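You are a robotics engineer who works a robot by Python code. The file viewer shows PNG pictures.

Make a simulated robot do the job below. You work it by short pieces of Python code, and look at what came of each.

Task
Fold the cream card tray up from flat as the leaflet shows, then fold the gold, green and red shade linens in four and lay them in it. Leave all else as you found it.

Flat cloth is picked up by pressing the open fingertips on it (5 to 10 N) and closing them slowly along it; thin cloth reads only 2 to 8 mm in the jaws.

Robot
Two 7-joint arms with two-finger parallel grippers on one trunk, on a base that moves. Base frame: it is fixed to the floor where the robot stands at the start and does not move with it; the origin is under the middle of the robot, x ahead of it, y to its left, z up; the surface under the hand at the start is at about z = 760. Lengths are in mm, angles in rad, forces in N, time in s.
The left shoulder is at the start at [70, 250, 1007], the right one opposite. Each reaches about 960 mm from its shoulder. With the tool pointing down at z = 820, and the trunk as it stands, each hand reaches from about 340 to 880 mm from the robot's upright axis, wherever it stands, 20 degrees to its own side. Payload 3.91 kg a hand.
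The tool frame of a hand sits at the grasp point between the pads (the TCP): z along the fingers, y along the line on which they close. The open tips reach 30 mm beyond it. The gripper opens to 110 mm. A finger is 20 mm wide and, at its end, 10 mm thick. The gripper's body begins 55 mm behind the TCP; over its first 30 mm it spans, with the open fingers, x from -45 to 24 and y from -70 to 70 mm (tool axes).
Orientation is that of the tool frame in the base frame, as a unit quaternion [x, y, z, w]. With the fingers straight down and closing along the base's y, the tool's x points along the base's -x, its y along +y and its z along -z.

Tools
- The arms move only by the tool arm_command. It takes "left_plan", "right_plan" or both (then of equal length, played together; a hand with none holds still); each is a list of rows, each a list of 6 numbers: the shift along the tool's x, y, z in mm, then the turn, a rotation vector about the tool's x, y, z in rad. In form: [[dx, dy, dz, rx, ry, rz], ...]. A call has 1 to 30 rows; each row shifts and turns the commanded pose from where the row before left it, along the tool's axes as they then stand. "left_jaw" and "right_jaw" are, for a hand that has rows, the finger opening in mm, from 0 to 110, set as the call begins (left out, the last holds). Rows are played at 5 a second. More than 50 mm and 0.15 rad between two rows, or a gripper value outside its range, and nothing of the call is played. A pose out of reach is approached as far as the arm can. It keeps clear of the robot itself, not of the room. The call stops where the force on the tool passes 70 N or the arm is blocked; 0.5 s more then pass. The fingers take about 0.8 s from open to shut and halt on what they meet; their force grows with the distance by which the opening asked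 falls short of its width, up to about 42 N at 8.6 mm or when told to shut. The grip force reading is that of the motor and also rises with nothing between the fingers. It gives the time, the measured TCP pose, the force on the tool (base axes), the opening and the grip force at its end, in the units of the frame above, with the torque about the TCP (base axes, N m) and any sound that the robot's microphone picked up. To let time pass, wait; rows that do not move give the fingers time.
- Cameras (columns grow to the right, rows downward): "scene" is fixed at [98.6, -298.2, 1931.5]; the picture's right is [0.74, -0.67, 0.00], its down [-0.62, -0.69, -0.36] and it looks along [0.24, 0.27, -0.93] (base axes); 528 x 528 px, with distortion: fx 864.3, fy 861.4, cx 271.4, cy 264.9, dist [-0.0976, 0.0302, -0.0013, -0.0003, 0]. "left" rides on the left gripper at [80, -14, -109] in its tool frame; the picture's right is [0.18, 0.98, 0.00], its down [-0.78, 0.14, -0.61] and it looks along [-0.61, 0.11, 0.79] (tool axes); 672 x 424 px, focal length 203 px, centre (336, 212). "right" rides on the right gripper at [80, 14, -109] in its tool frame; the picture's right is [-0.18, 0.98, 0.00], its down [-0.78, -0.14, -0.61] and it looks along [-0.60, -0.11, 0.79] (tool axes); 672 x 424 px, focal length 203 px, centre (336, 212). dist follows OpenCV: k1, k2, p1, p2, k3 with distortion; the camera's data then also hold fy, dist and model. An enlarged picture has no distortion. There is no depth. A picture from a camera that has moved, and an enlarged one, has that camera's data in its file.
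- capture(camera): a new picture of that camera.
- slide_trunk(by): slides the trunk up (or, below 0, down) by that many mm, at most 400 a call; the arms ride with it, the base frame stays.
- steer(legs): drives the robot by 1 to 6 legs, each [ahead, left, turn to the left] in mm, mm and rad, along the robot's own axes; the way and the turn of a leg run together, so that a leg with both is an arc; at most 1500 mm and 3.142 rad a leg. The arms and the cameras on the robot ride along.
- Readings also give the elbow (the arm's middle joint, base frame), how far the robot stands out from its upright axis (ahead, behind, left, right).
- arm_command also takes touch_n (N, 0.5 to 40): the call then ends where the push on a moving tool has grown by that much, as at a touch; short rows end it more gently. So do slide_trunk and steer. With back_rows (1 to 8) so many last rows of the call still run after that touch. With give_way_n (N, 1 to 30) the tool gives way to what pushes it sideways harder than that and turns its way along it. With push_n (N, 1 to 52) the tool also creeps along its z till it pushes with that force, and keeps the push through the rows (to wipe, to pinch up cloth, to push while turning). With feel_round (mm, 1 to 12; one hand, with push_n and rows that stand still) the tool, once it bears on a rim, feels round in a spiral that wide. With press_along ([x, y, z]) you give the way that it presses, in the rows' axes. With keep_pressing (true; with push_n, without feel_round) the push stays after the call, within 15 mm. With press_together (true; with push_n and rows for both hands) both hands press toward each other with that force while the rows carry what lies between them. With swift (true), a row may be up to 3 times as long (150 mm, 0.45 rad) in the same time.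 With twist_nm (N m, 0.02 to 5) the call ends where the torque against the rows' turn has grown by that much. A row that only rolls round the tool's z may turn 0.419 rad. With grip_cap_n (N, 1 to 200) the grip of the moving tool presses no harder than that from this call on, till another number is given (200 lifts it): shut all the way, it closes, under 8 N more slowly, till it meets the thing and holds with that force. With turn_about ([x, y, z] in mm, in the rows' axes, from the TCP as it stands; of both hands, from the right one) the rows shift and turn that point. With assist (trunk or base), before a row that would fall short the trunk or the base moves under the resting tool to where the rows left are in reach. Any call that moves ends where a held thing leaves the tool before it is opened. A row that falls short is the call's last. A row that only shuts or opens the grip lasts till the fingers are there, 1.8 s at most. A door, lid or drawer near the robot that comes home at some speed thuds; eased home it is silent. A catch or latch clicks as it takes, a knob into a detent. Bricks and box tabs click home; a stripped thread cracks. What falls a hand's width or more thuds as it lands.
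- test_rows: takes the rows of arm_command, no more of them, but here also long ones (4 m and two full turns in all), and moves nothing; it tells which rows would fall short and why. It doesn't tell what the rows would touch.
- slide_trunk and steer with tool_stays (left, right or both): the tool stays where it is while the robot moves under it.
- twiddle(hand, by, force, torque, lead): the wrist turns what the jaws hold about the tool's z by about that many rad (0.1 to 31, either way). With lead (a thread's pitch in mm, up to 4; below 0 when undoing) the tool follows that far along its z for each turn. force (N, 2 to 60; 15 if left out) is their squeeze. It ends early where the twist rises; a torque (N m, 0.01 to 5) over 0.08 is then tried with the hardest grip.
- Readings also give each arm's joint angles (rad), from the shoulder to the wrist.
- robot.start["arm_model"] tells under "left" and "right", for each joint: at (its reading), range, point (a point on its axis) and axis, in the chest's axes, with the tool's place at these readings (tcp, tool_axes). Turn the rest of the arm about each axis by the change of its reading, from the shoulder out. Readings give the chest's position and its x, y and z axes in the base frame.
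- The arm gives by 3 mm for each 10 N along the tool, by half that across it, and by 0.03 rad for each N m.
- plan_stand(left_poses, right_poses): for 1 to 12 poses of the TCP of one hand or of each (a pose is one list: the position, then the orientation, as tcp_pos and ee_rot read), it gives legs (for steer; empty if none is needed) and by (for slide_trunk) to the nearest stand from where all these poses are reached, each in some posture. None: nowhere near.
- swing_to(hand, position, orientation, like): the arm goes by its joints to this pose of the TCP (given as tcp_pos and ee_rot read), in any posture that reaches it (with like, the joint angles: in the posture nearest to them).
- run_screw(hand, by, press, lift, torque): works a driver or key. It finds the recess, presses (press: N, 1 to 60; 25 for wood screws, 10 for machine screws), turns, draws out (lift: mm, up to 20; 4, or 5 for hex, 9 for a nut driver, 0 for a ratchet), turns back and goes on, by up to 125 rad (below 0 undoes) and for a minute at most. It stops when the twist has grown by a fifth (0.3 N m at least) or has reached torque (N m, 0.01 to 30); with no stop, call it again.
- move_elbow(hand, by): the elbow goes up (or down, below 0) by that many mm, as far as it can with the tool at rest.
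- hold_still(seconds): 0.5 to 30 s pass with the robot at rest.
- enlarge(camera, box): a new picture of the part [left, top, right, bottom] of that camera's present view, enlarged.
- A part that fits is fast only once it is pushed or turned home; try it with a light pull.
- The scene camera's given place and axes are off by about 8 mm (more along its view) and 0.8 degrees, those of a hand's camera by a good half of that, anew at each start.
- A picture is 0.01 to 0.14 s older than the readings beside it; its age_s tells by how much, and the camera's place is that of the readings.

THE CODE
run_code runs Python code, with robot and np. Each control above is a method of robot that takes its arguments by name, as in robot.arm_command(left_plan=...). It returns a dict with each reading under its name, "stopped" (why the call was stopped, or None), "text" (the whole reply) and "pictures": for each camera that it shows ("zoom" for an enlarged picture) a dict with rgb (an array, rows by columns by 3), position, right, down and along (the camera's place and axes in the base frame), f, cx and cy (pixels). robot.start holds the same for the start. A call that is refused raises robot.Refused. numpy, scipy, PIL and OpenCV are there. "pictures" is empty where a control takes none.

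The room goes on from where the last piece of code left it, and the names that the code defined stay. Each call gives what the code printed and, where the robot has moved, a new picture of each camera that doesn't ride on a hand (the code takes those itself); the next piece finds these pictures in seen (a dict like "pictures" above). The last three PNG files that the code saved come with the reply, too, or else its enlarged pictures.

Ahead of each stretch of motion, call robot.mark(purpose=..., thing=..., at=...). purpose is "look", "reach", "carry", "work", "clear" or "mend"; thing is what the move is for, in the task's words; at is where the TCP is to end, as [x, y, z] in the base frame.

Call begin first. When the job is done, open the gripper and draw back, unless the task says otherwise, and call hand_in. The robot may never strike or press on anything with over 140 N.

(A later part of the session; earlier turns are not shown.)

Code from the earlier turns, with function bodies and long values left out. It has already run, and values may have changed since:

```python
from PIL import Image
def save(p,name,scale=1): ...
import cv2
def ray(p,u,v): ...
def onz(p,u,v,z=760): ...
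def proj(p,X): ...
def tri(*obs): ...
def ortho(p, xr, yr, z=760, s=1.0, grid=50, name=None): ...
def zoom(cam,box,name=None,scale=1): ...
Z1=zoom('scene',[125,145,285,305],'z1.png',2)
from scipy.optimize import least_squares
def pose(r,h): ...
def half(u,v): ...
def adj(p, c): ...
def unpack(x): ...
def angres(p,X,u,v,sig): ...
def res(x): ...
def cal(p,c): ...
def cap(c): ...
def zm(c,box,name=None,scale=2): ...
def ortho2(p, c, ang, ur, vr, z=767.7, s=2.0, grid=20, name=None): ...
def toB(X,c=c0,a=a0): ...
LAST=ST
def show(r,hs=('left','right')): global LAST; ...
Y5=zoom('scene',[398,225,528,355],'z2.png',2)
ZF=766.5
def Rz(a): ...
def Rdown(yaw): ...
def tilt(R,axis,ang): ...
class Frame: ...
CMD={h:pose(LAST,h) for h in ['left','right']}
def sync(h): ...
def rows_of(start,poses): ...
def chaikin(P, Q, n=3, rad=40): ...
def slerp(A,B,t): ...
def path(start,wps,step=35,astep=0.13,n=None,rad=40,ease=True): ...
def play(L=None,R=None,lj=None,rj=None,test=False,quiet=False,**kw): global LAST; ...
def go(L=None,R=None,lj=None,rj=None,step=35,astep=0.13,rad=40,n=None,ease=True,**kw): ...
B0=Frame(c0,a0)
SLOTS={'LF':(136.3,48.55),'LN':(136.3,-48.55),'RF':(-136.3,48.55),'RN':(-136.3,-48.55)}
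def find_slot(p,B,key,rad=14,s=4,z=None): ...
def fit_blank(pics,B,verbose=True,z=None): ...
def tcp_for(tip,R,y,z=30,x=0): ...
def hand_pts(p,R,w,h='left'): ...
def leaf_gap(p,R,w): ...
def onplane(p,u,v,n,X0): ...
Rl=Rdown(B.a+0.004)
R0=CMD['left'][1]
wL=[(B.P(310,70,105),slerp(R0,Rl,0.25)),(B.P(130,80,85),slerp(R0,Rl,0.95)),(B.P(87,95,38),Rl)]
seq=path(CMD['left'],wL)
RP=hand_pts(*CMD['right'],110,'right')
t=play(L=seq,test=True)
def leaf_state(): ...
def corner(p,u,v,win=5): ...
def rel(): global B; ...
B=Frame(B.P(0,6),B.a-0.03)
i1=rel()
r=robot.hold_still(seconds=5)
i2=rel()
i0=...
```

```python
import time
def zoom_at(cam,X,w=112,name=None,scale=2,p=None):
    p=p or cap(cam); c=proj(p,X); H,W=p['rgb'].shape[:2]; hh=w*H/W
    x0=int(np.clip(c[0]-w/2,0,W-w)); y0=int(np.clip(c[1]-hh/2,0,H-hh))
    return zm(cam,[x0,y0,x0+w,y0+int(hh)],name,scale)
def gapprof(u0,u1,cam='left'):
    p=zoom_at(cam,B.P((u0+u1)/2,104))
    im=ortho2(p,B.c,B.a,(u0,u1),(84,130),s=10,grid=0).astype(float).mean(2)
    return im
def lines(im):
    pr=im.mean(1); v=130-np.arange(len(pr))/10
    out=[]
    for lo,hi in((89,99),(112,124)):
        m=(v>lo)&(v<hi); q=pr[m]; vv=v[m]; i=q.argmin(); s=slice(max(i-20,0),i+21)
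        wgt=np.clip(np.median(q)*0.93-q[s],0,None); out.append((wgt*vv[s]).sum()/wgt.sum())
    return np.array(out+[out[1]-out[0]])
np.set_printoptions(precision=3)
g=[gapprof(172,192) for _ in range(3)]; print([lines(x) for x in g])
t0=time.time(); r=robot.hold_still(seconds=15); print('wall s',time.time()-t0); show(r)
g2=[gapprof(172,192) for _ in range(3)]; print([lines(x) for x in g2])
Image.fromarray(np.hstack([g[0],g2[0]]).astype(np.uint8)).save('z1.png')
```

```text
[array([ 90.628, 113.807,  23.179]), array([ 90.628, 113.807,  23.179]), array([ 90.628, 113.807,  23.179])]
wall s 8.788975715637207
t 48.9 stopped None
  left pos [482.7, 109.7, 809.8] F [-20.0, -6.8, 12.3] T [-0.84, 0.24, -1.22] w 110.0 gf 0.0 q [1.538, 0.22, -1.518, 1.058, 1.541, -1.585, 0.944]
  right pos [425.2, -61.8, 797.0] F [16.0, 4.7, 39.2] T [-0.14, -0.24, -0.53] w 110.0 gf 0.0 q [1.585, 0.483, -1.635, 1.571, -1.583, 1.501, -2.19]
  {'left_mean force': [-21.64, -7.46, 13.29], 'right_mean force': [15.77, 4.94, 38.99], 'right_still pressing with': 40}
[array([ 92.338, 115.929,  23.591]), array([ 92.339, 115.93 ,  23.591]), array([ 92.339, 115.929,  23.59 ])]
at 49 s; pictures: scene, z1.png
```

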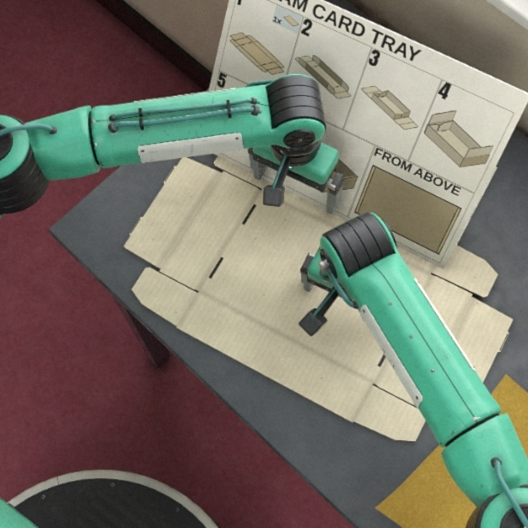

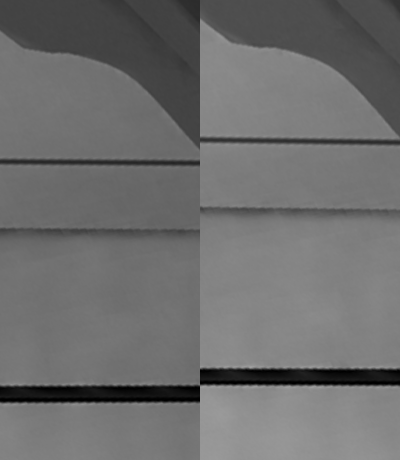

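```python
def prof_line(p,Bf,u0,u1,lo,hi,z):
    im=ortho2(p,Bf.c,Bf.a,(u0,u1),(lo,hi),z=ZF+z,s=10,grid=0).astype(float).mean(2)
    q=im.mean(1); vv=hi-np.arange(len(q))/10; i=q.argmin(); s=slice(max(i-15,0),i+16)
    wgt=np.clip(np.median(q)*0.95-q[s],0,None); return (wgt*vv[s]).sum()/wgt.sum()
def gap2(p,Bf,u0,u1,n0,n1,g=0):
    a=prof_line(p,Bf,n0,n1,88,99,0); b=prof_line(p,Bf,u0,u1,108.8+g,115.5+g,7.2); return round(a,2),round(b,2),round(b-a,2)
a=zm('scene',[385,215,515,345]); b=zm('scene',[120,135,280,295])
B=fit_blank([b,cap('scene')],B)
print('right end start',gap2(cal(Y5,'scene'),B0,-143,-125,-143,-141),'now',gap2(a,B,-143,-125,-143,-141))
print('left end start',gap2(cal(Z1,'scene'),B0,172,192,172,192,2.5),'now',gap2(b,B,172,192,172,192,2.5))
print(B.inv(pose(LAST,'right')[0]),B.inv(pose(LAST,'left')[0]))
```

```text
blank [411.059 -10.831] 19.6 n 4 res 0.55
right end start (np.float64(92.94), np.float64(110.3), np.float64(17.36)) now (np.float64(92.97), np.float64(110.56), np.float64(17.58))
left end start (np.float64(93.84), np.float64(113.03), np.float64(19.18)) now (np.float64(93.61), np.float64(113.39), np.float64(19.78))
[-52.759  -3.772  30.5  ] [ 89.522 107.916  43.3  ]
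at 49 s; pictures: 101_zoom.png, 102_zoom.png
```

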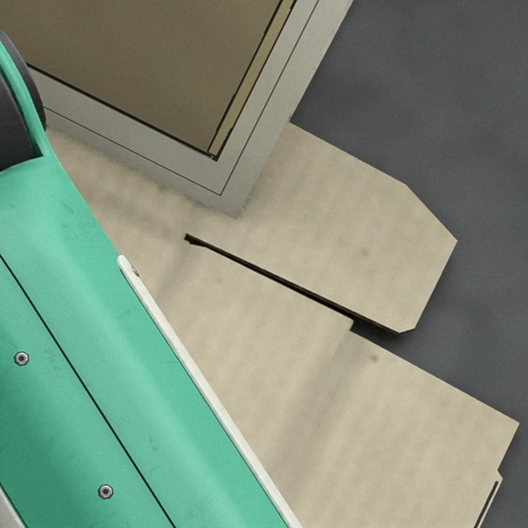

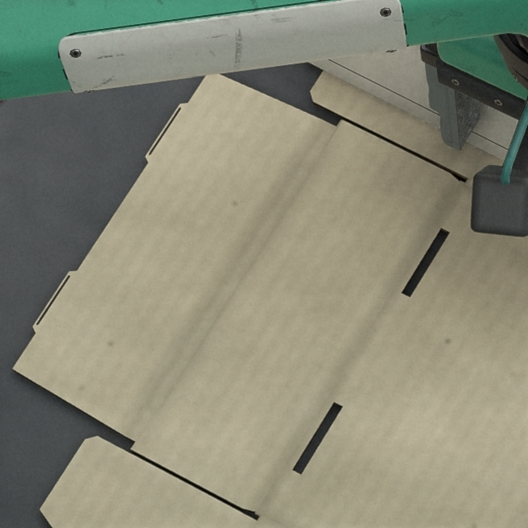

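```python
np.set_printoptions(precision=2)
LF=Frame(B.c,B.a)
RLv=Rdown(B.a-np.pi/2); Rn=tilt(RLv,B.u,-np.radians(3)); R0=CMD['left'][1]
ph=tcp_for(B.P(105,-161,9),Rn,-55)
wL=[(B.P(95,92,48),R0),(B.P(150,30,75),slerp(R0,Rn,0.35)),(B.P(122,-85,62),Rn),(ph,Rn)]
seq=path(CMD['left'],wL,rad=30)
def box_gap(A,p,R):
    # distance of points A to the other hand's body, camera and wrist
    Q=(A-p)@R
    def d(lo,hi): return np.linalg.norm(np.maximum(np.maximum(np.array(lo)-Q,Q-np.array(hi)),0),axis=1).min()
    return min(d([-45,-82,-135],[25,82,-48]),d([55,-38,-152],[108,38,-96]),d([-55,-55,-260],[55,55,-135]),d([-10,-77,-50],[10,77,30]))
def hh(Lp,Rp,lw=110,rw=110): return round(min(box_gap(hand_pts(*Lp,lw,'left'),*Rp),box_gap(hand_pts(*Rp,rw,'right'),*Lp)))
print([hh(s,CMD['right']) for s in seq]); print([leaf_gap(p,R,110) for p,R in seq])
t=play(L=seq,test=True)
```

```text
[25, 15, 13, 18, 26, 28, 31, 32, 36, 52, 64, 66, 56, 40, 33]
[5.4, 25.6, 34.3, 42.9, 51.0, 58.4, 65.5, 72.6, 80.3, 88.8, 98.2, 108.5, 120.3, 134.4, 138.6]
every row is in reach
at 49 s; pictures: scene
```

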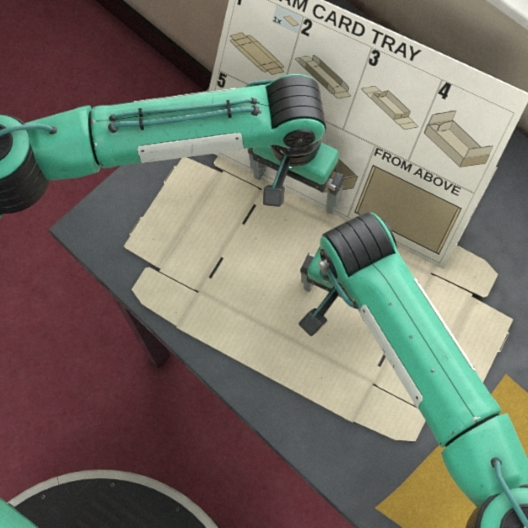

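```python
wL=[(B.P(105,95,50),R0),(B.P(162,35,75),slerp(R0,Rn,0.35)),(B.P(125,-85,62),Rn),(ph,Rn)]
seq=path(CMD['left'],wL,rad=30); print([hh(s,CMD['right']) for s in seq])
robot.mark(purpose='reach',thing='cream card tray (near wall)',at=list(ph))
r=play(L=seq)
sync('right'); r=play(R=[CMD['right']]*3,push_n=20,keep_pressing=True)
B=fit_blank([cap('scene')],B); pl=cap('left'); Bl=fit_blank([pl],B); save(pl,'z1.png',2)
tip=pose(LAST,'left')[0]+pose(LAST,'left')[1]@[0,-55,30]
q=zoom_at('left',tip,140,'z2.png')
print(B.inv(tip),Bl.inv(tip) if Bl else None)
```

```text
[31, 20, 23, 30, 39, 39, 41, 41, 43, 55, 69, 70, 60, 41, 33]
t 52.9 stopped None
  left pos [274.0, 51.7, 806.3] F [-0.1, 0.4, 0.3] T [-0.05, -0.02, 0.0] w 110.0 gf 0.1 q [1.548, 0.463, -1.555, 1.929, 1.492, -1.585, 0.0]
  {'right_still pressing with': 40, "left joints allow a turn about the tool's z of": [2.967, -2.967]}
  err left [-0.43 -0.28 -2.04] 0.0101
t 53.9 stopped None
  right pos [423.1, -62.3, 797.2] F [7.9, 3.2, 21.0] T [-0.25, -0.25, -0.07] w 109.9 gf 0.0 q [1.592, 0.487, -1.63, 1.585, -1.569, 1.513, -2.192]
  {'left_mean force': [-0.12, 0.09, 0.29], 'right_mean force': [8.45, 1.96, 25.96], 'right_still pressing with': 20, "right joints allow a turn about the tool's z of": [5.236, -0.698]}
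  err right [-1.9 -0.7  0.8] 0.0092
too few slots [(136.3, 48.55)] [array([407.31, 133.61])]
Traceback (most recent call last):
  File "code32", line 7, in <module>
    B=fit_blank([cap('scene')],B); pl=cap('left'); Bl=fit_blank([pl],B); save(pl,'z1.png',2)
                                                      ~~~~~~~~~^^^^^^^^
  File "code18", line 17, in fit_blank
    q=find_slot(p,B,k,z=z)
  File "code18", line 5, in find_slot
    im=ortho2(p,B.c,B.a,(u0-rad,u0+rad),(v0-18-rad,v0+18+rad),z=z,s=s,grid=0).astype(float).mean(2)
                ^^^
AttributeError: 'NoneType' object has no attribute 'c'
at 54 s; pictures: scene
```

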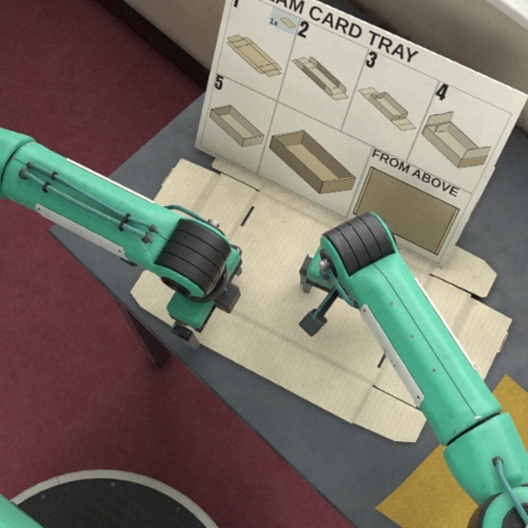

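```python
B=LF
pl=cap('left'); Bl=fit_blank([pl],B); Br=fit_blank([cap('right')],B); save(pl,'z1.png',2)
def tipL(y=-55,h='left'): p,R=pose(LAST,h); return p+R@[0,y,30]
q=zoom_at('left',tipL(),140,'z2.png')
print(B.inv(tipL()),Bl.inv(tipL()) if Bl else None)
ortho2(q,Bl.c,Bl.a,(70,150),(-185,-125),s=10,grid=5,name='z3.png');
```

```text
blank [404.63 -10.53] 20.05 n 2 res 0.65
blank [408.85  -7.64] 19.89 n 2 res 2.32
[ 104.49 -160.21    6.72] [ 103.27 -153.45    6.72]
at 54 s; pictures: z1.png, z2.png, z3.png
```

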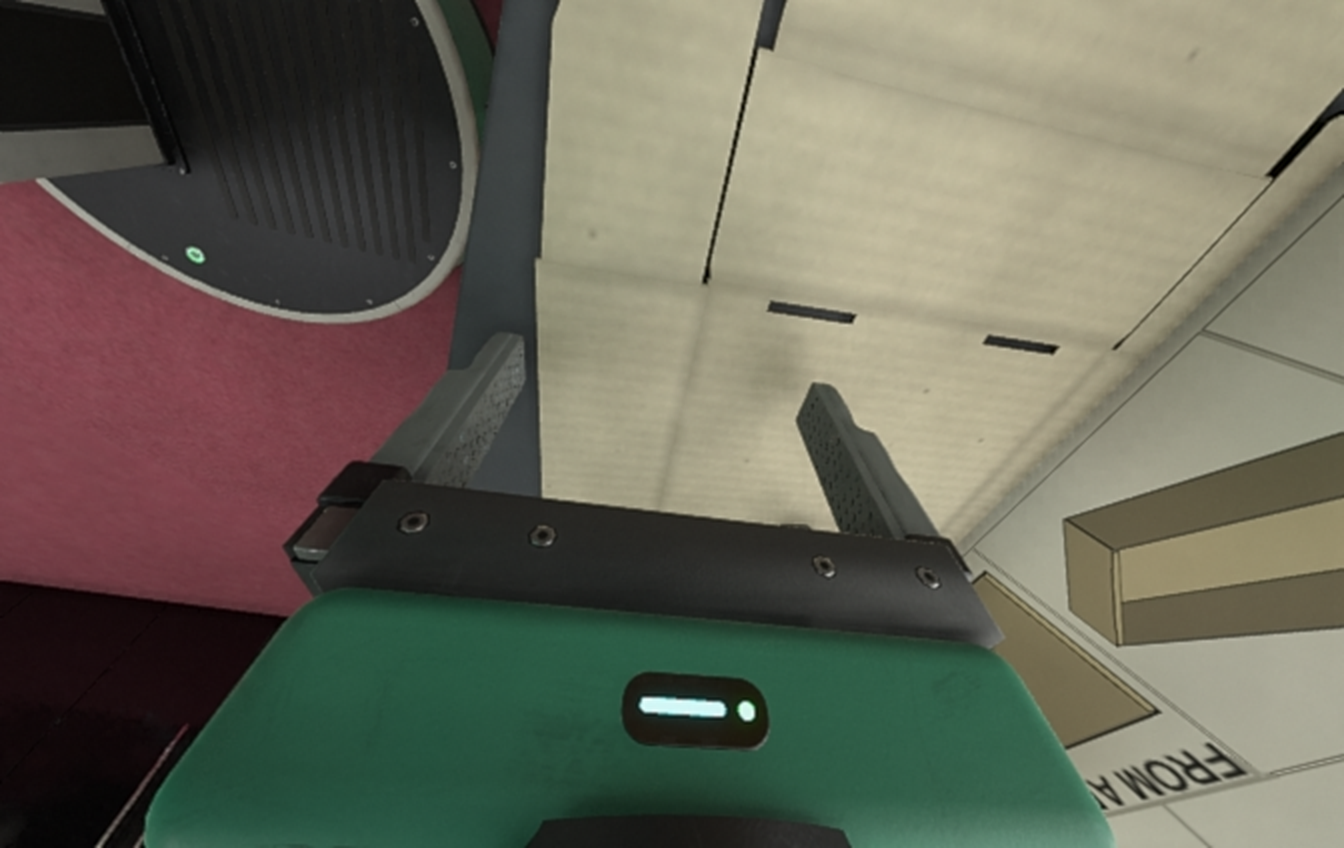

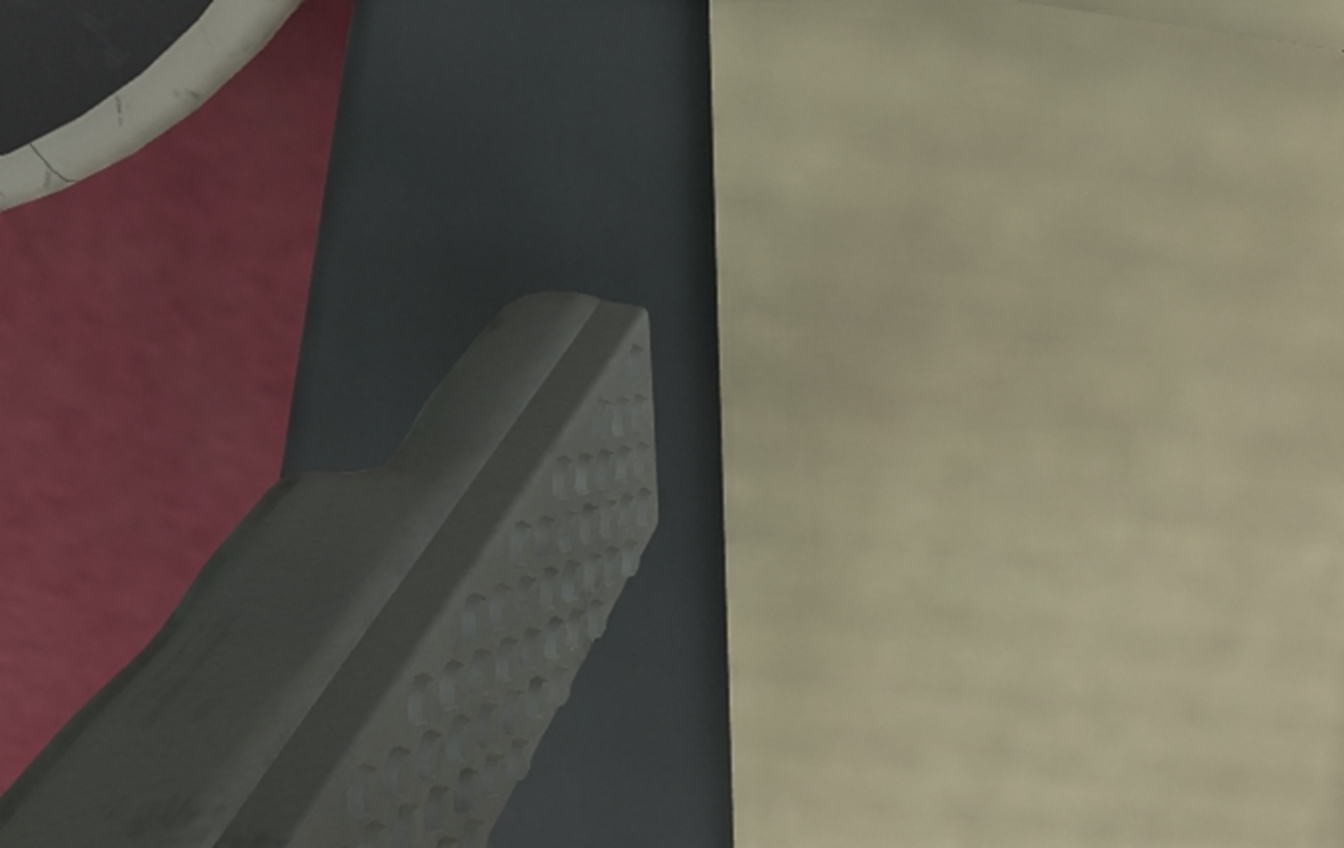

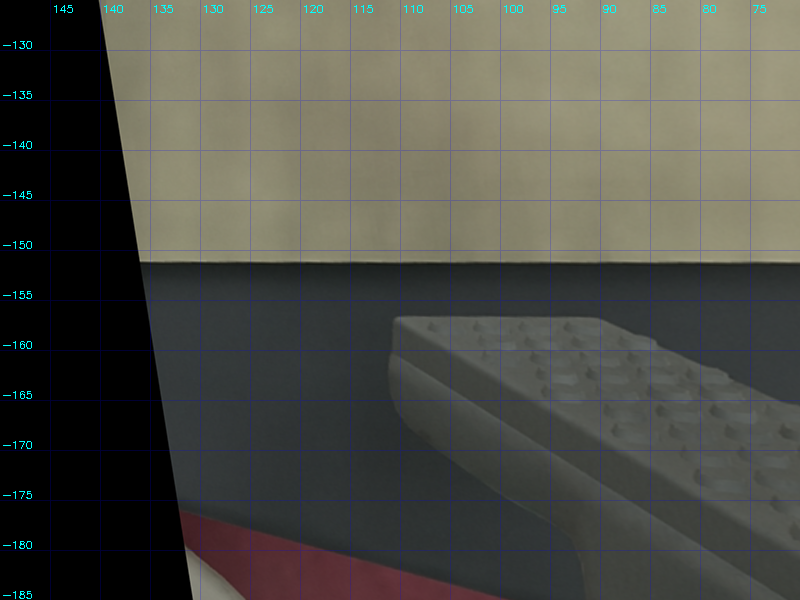

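```python
def fit_blank(pics,B,verbose=True,freez=False):
    A=[];O=[];D=[]
    for p in pics:
        for k in SLOTS:
            q=find_slot(p,B,k)
            if q is not None: A.append(SLOTS[k]);O.append(np.array(p['position']));D.append(q-p['position'])
    if len(set(A))<2: print('too few slots',A); return None
    A=np.array(A);O=np.array(O);D=np.array(D)
    def f(x):
        z=x[3] if freez else ZF
        X=O+D*((z-O[:,2])/D[:,2])[:,None]
        return np.append((np.array([Frame(x[:2],x[2]).P(*a)[:2] for a in A])-X[:,:2]).ravel(),(x[3]-ZF)*0.02)
    s=least_squares(f,[B.c[0],B.c[1],B.a,ZF])
    if verbose: print('blank',s.x[:2],round(np.degrees(s.x[2]),2),'z',round(s.x[3],1),'n',len(A),'res',np.abs(s.fun).max().round(2))
    return Frame(s.x[:2],s.x[2],s.x[3])
Bl=fit_blank([pl],B,freez=True); print(Bl.inv(tipL(-56.7)))
print(Bl.inv(onz(q,*half(715,200),z=Bl.c[2])),Bl.inv(onz(q,*half(730,700),z=Bl.c[2])))
p,R=CMD['left']
r=go(L=[(p+[0,0,-19],R)],step=3,ease=False,touch_n=3)
print(Bl.inv(tipL(-56.7)))
q=zoom_at('left',tipL(),140,'z2.png')
```

```text
blank [406.52 -10.64] 20.05 z 764.4 n 2 res 0.04
[ 104.02 -156.88    8.75]
[ 119.86 -153.56    0.  ] [  69.68 -153.55    0.  ]
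t 55.8 stopped stopped in row 7 (left hand): the force on the tool changed by as much as was asked; the commanded pose now lies on the row's line, as far along as the tool got
  left pos [275.1, 51.9, 793.7] F [-0.1, 0.2, 0.2] T [-0.02, -0.01, 0.01] w 110.0 gf 0.2 q [1.529, 0.463, -1.566, 1.927, 1.47, -1.573, 0.0]
  {'right_still pressing with': 20, "left joints allow a turn about the tool's z of": [2.967, -2.967], 'stopped in row 7 (left hand)': "the force on the tool changed by as much as was asked; the commanded pose now lies on the row's line, as far along as the tool got"}
  err left [ 0.67 -0.08  4.36] 0.0086
[ 103.81 -156.95   -3.79]
at 56 s; pictures: scene, z2.png
```

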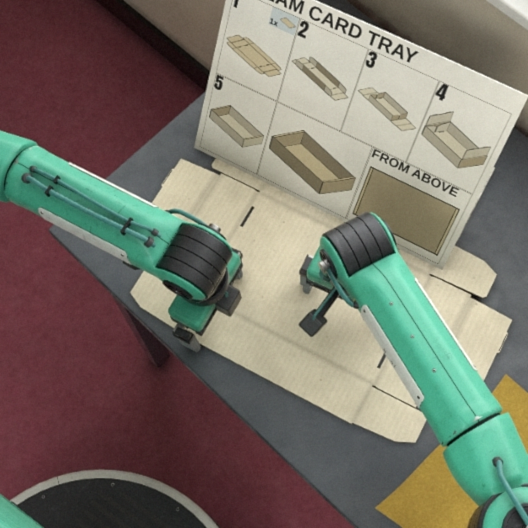

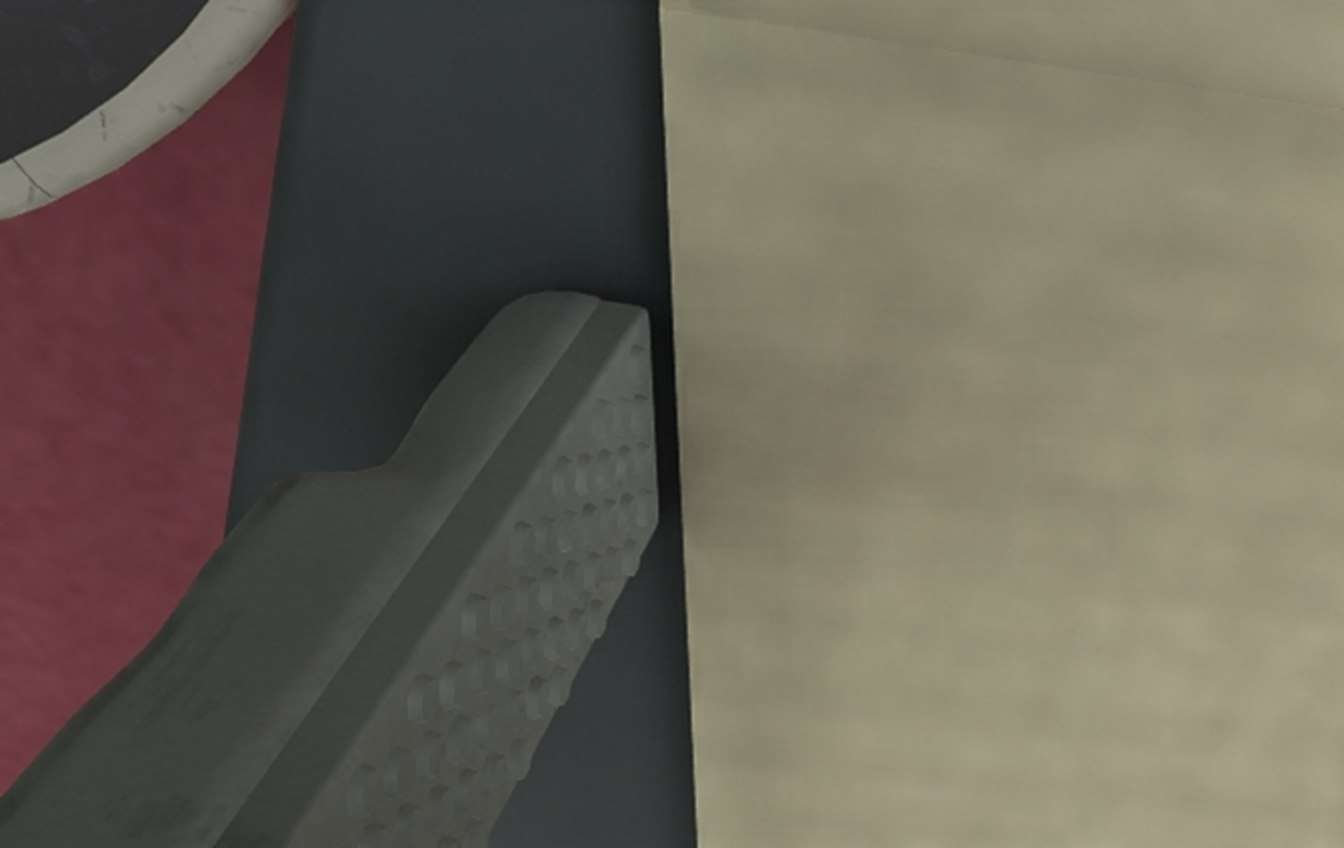

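```python
def tipC(y,h='left'): p,R=CMD[h]; return p+R@[0,y,30]
t0=Bl.inv(tipC(-56.7)); R=CMD['left'][1]; print(t0)
pts=[(-153.6,t0[2]-0.5),(-150.8,t0[2]-0.3)]
for a in np.radians([3,7,12,18,24,30,36,42]):
    pts.append((-91-(62.6-3)*np.cos(a)-1.25*np.sin(a),t0[2]+62.0*np.sin(a)))
seq=[(tcp_for(Bl.P(t0[0],v,w),R,-56.7),R) for v,w in pts]
robot.mark(purpose='work',thing='cream card tray (near wall)',at=list(tcp_for(Bl.P(104,-60,40),R,-10)))
r=play(L=seq); print(r['right_ft_force'],Bl.inv(tipL(-56.7)))
save(cap('left'),'z1.png',2); save(cap('right'),'z2.png',2)
```

```text
[ 103.81 -156.95   -3.79]
t 58.9 stopped None
  left pos [293.7, 58.9, 835.5] F [0.0, 0.1, 0.3] T [0.0, 0.01, -0.01] w 110.0 gf 0.1 q [1.581, 0.459, -1.513, 1.871, 1.536, -1.623, -0.054]
  {'right_still pressing with': 20, "left joints allow a turn about the tool's z of": [2.793, -2.967]}
  err left [-0.96 -0.14  0.31] 0.0
[6.0, 1.3, 19.8] [ 104.01 -137.08   38.01]
at 59 s; pictures: scene, z1.png, z2.png
```

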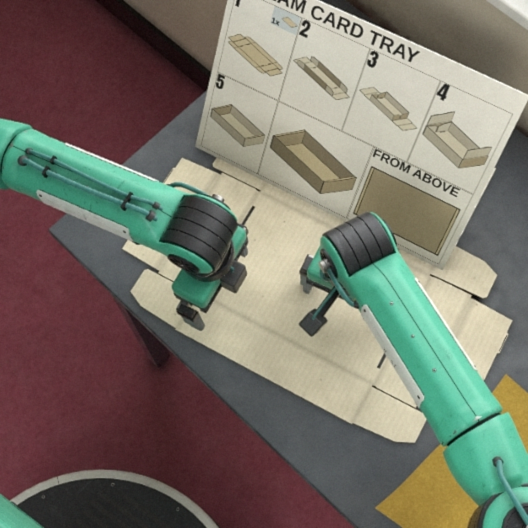

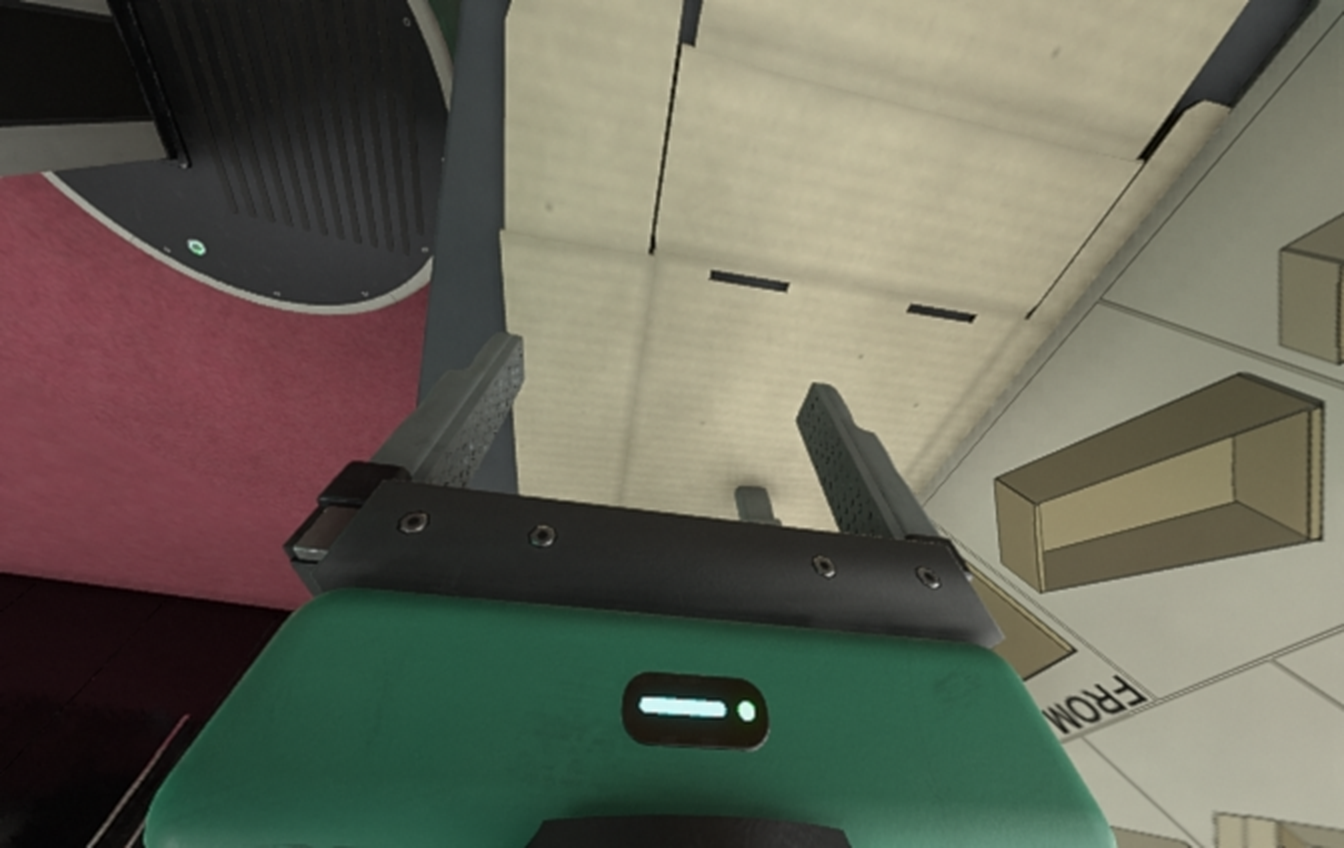

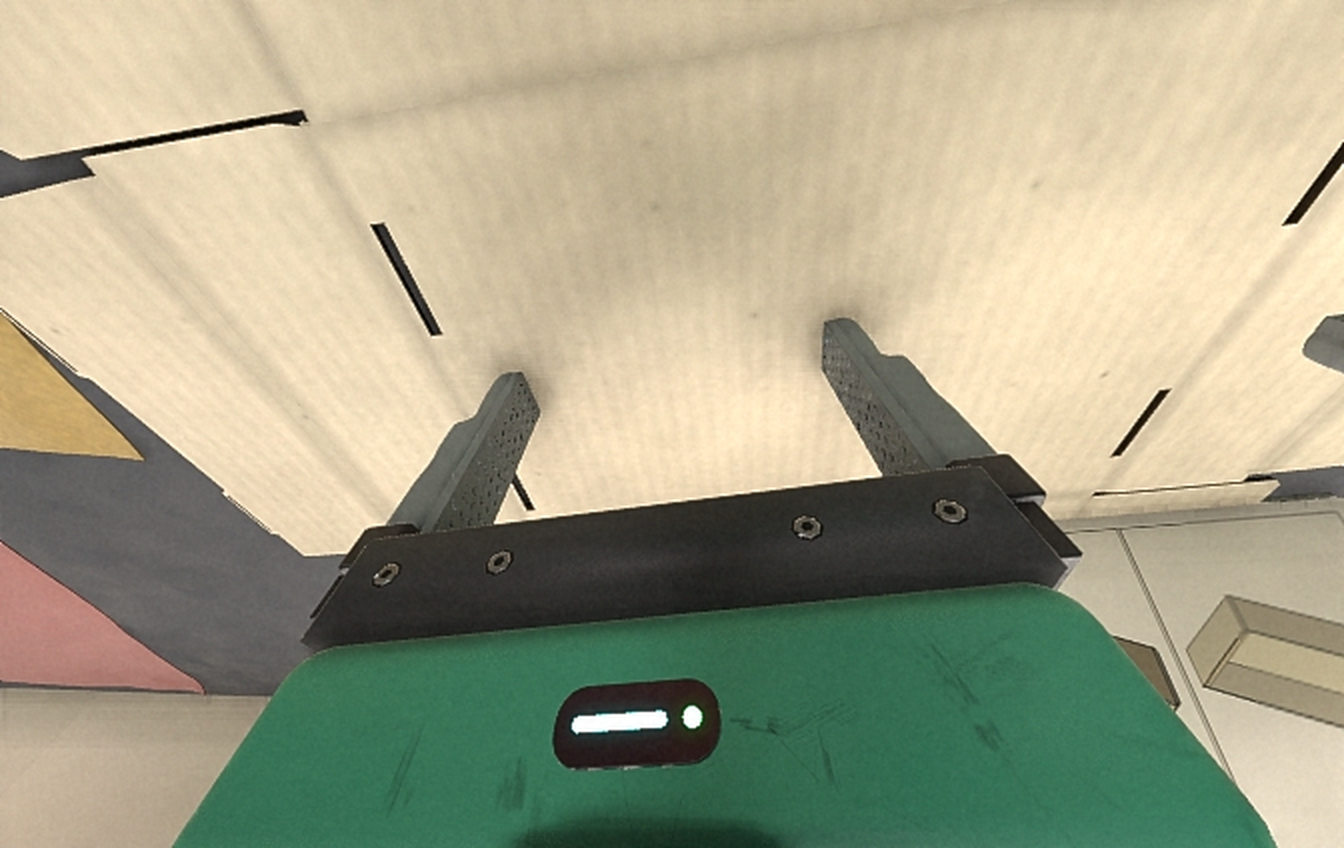

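```python
pl=cap('left'); Bl2=fit_blank([pl],Bl,freez=True); Br2=fit_blank([cap('right')],Br,freez=False)
q=zoom_at('left',Bl2.P(135,-140),140,'z1.png')
ortho2(q,Bl2.c,Bl2.a,(100,180),(-170,-110),z=Bl2.c[2],s=10,grid=5,name='z2.png')
s=zm('scene',[330,360,440,470]); 
ortho2(s,B.c,B.a,(-240,-100),(-180,-80),s=6,grid=10,name='z3.png');
```

```text
blank [406.74 -11.15] 19.78 z 762.1 n 2 res 0.09
blank [409.04  -8.  ] 19.66 z 766.5 n 2 res 2.29
at 59 s; pictures: z1.png, z2.png, z3.png
```

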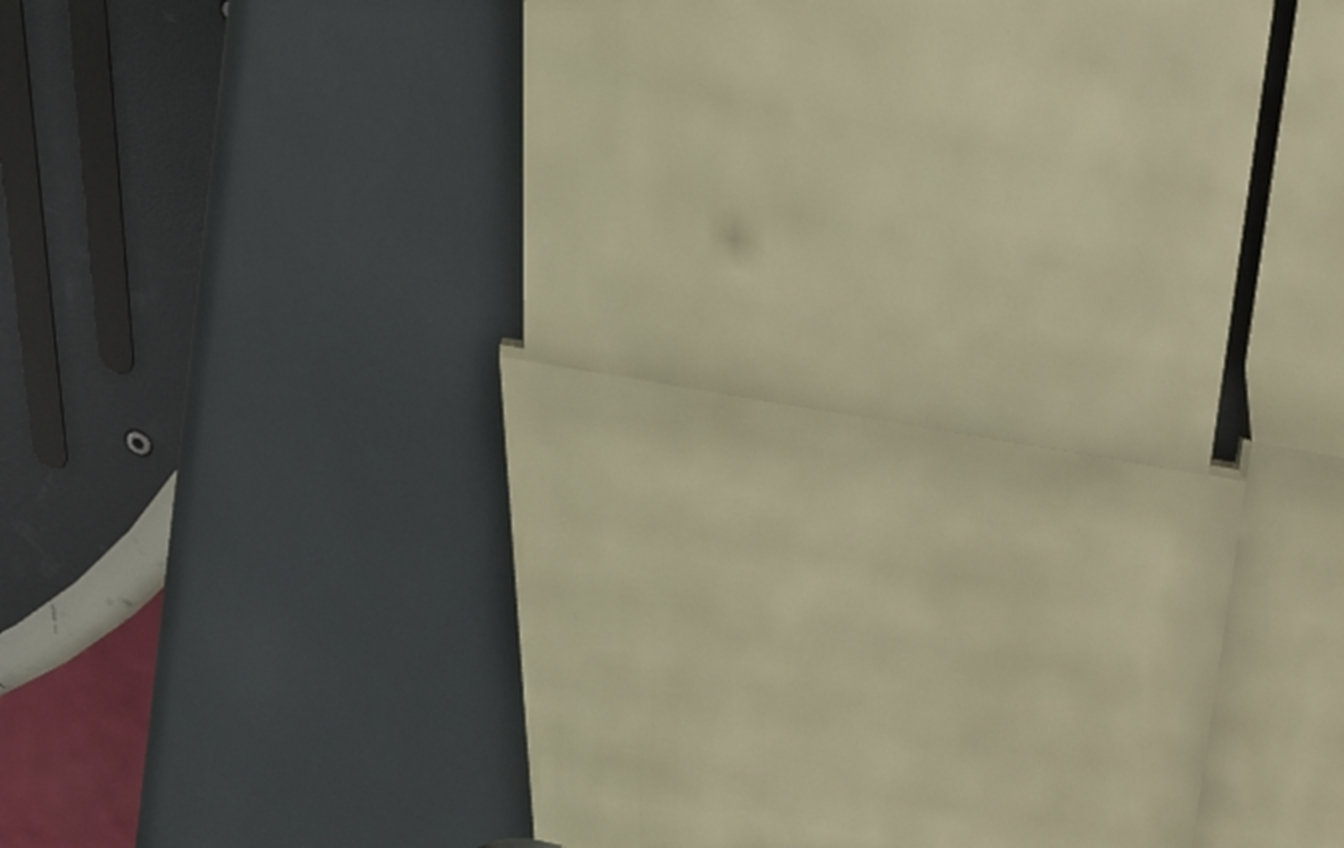

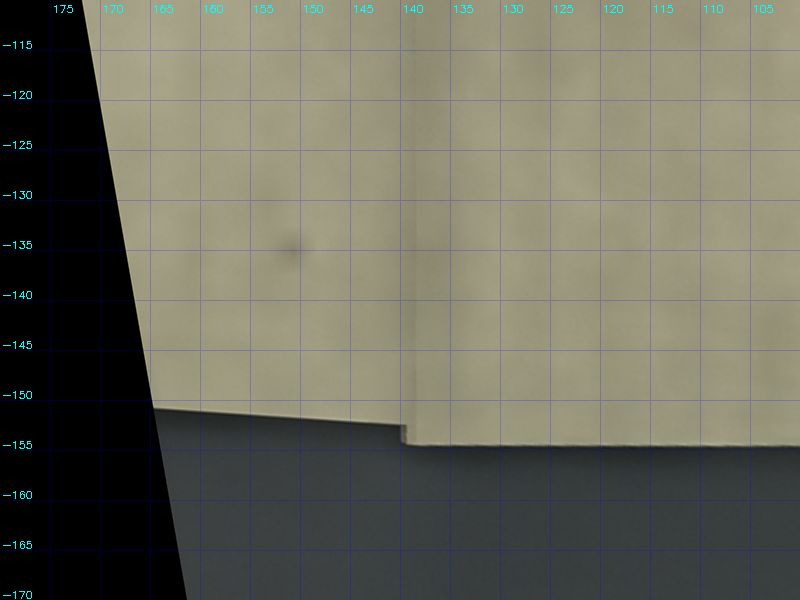

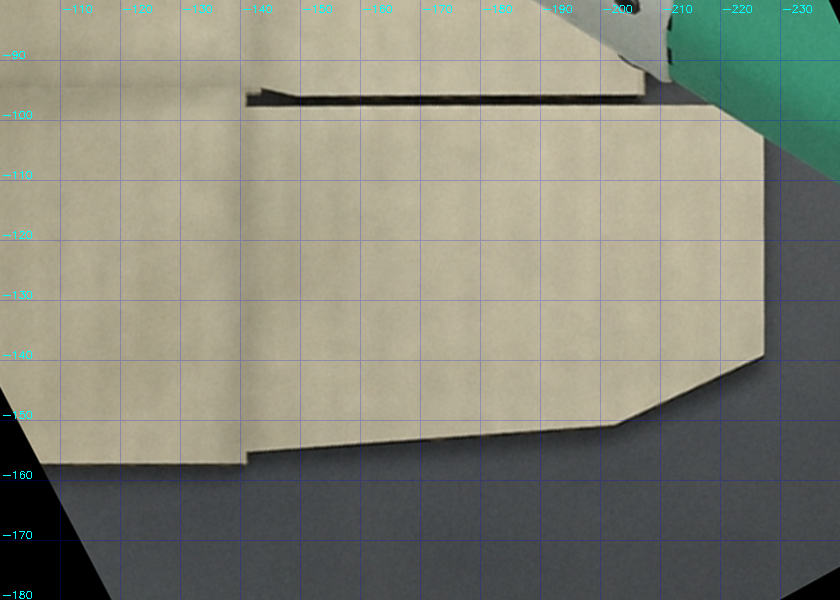

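```python
robot.mark(purpose='mend',thing='cream card tray (near wall)',at=list(tcp_for(Bl.P(104,-147,-4),R,-56.7)))
sync('right'); r=play(R=[CMD['right']]*2,push_n=40,keep_pressing=True,quiet=True)
R=tilt(CMD['left'][1],Bl.u,np.radians(0.6))
T=lambda v,w,R=R,u=t0[0]:(tcp_for(Bl.P(u,v,w),R,-56.7),R)
seq=path(CMD['left'],[T(-157,22),T(-157,1)],step=14,rad=12)+[T(-157,-3),T(-156.5,-4.8),T(-153,-4.8),T(-150,-4.6),T(-147,-4.4),T(-147,-4.4)]
r=play(L=seq); print(r['right_ft_force'],Bl.inv(tipL(-56.7)),np.array(r['left_ft_force'])@np.array([Bl.u,Bl.v,Bl.w]).T)
q=zoom_at('left',tipL(),112,'z2.png')
```

```text
t 61.9 stopped None
  left pos [278.8, 53.3, 792.0] F [-12.5, -3.6, 0.5] T [-0.16, 0.39, -0.02] w 110.0 gf 0.4 q [1.531, 0.457, -1.567, 1.894, 1.499, -1.573, -0.033]
  {'right_still pressing with': 40, "left joints allow a turn about the tool's z of": [2.967, -2.967]}
  err left [-5.97 -2.13 -0.52] 0.0132
[6.4, -0.7, 38.2] [ 104.23 -153.72   -4.26] [  0.9  -12.98   0.5 ]
at 62 s; pictures: scene, z2.png
```

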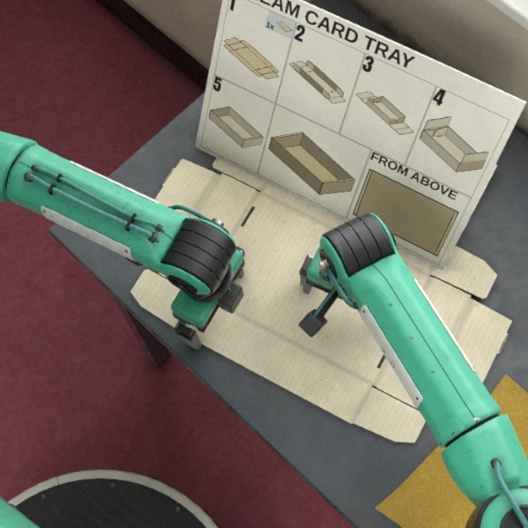

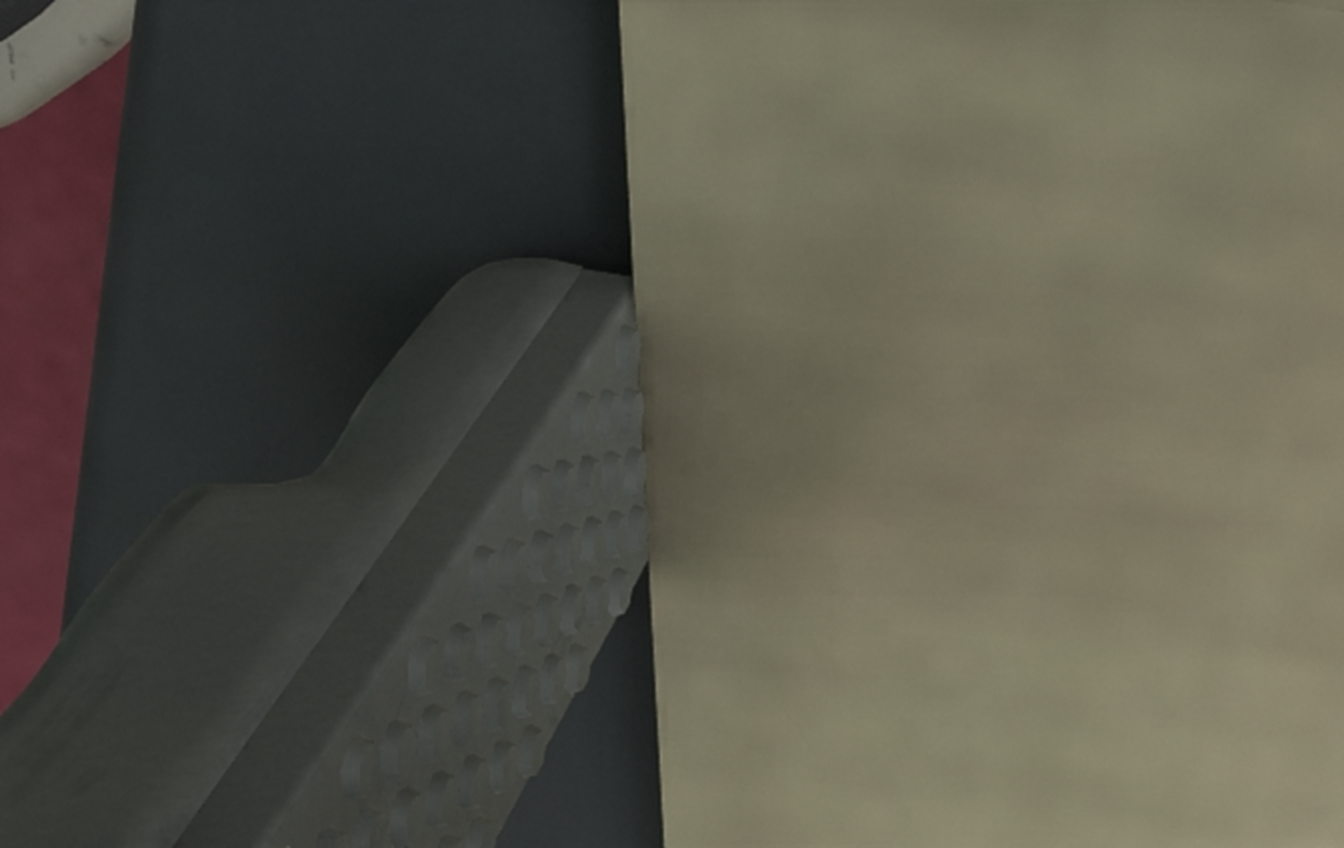

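```python
def Fb(r,h='left',Bf=None):
    Bf=Bf or Bl; return np.array(r[h+'_ft_force'])@np.array([Bf.u,Bf.v,Bf.w]).T
def arcT(a,d=6.7):
    a=np.radians(a); return T(-91-62.7*np.cos(a)+d,-4.4+62.0*np.sin(a))
robot.mark(purpose='work',thing='cream card tray (near wall)',at=list(tcp_for(Bl.P(104,-60,40),R,-10)))
r=play(L=[arcT(a) for a in (2,5,8,11)]); print(r['right_ft_force'],Bl.inv(tipL(-56.7)),Fb(r))
q=zoom_at('left',tipL(),200,'z2.png')
```

```text
t 63.0 stopped None
  left pos [280.2, 53.8, 803.3] F [-13.7, -2.8, -2.3] T [-0.14, 0.33, -0.07] w 110.0 gf 0.3 q [1.545, 0.457, -1.553, 1.89, 1.517, -1.588, -0.038]
  {'right_still pressing with': 40, "left joints allow a turn about the tool's z of": [2.967, -2.967]}
  err left [-5.65 -2.02 -1.05] 0.0144
[6.5, -1.2, 38.6] [ 104.37 -152.23    7.04] [  2.07 -13.83  -2.3 ]
at 63 s; pictures: scene, z2.png
```

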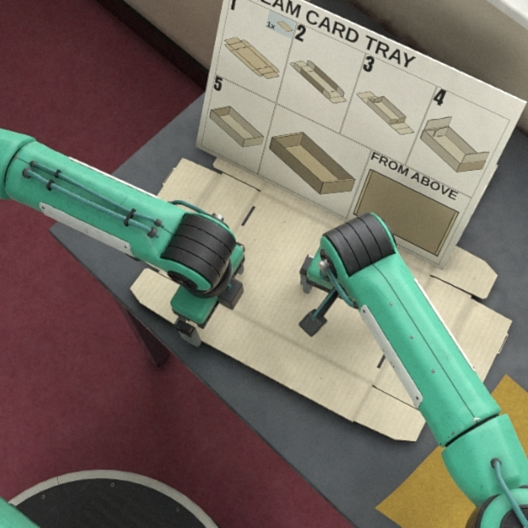

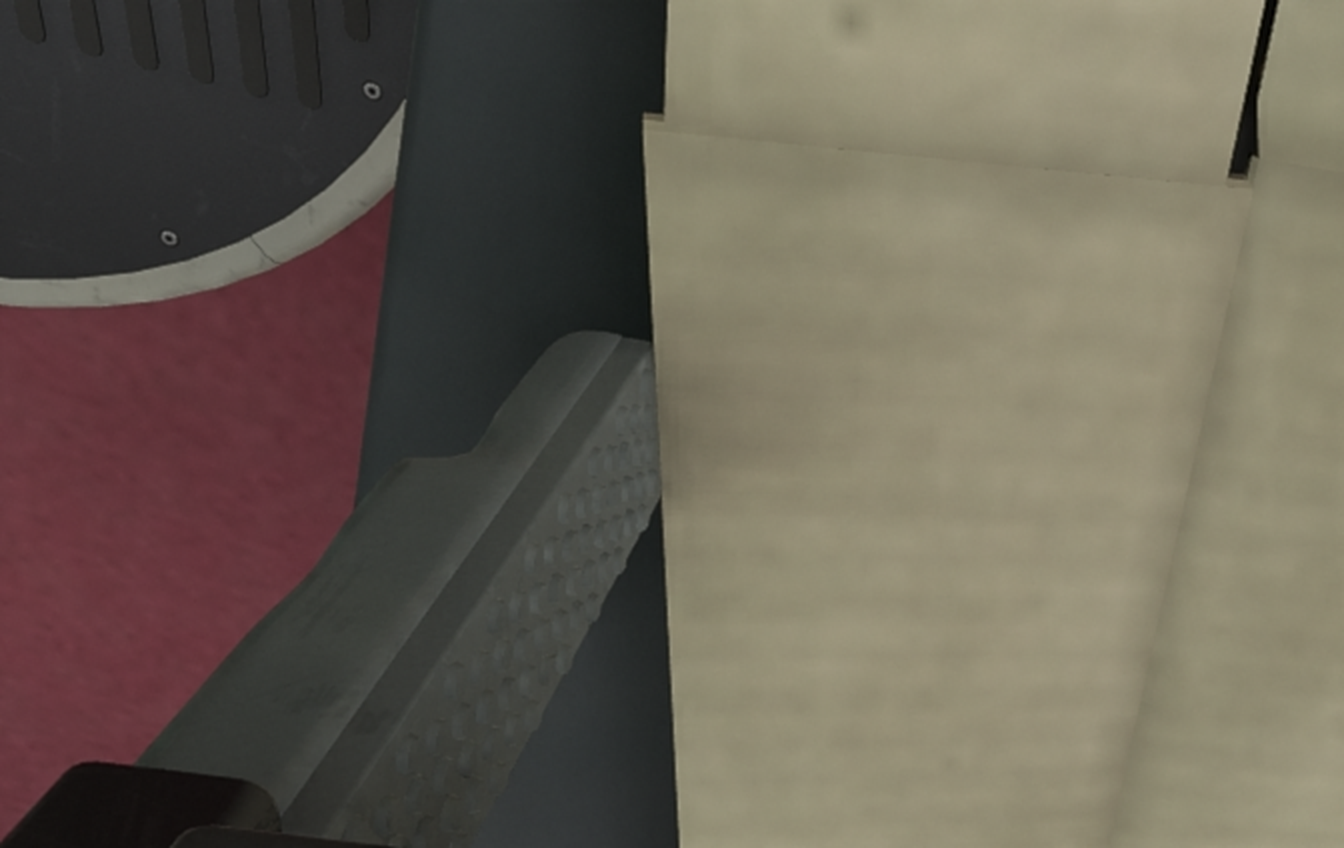

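```python
seq=[arcT(a) for a in (16,23,31,39)]+[T(-122,40),T(-112,42.5),T(-101,43),T(-90,43),T(-80,41.5),T(-72,39)]
r=play(L=seq); print(r['right_ft_force'],Bl.inv(tipL(-56.7)),Fb(r))
save(cap('left'),'z1.png',2); save(cap('right'),'z2.png',2)
```

```text
t 66.1 stopped None
  left pos [354.7, 80.3, 836.3] F [0.2, 0.0, 0.0] T [0.0, 0.03, 0.0] w 110.0 gf 0.1 q [1.571, 0.421, -1.52, 1.658, 1.527, -1.614, -0.23]
  {'right_still pressing with': 40, "left joints allow a turn about the tool's z of": [2.618, -3.142]}
  err left [-0.52 -0.84  0.38] 0.0036
[4.1, -1.6, 40.9] [103.39 -72.75  39.33] [-0.07  0.19  0.  ]
at 66 s; pictures: scene, z1.png, z2.png
```

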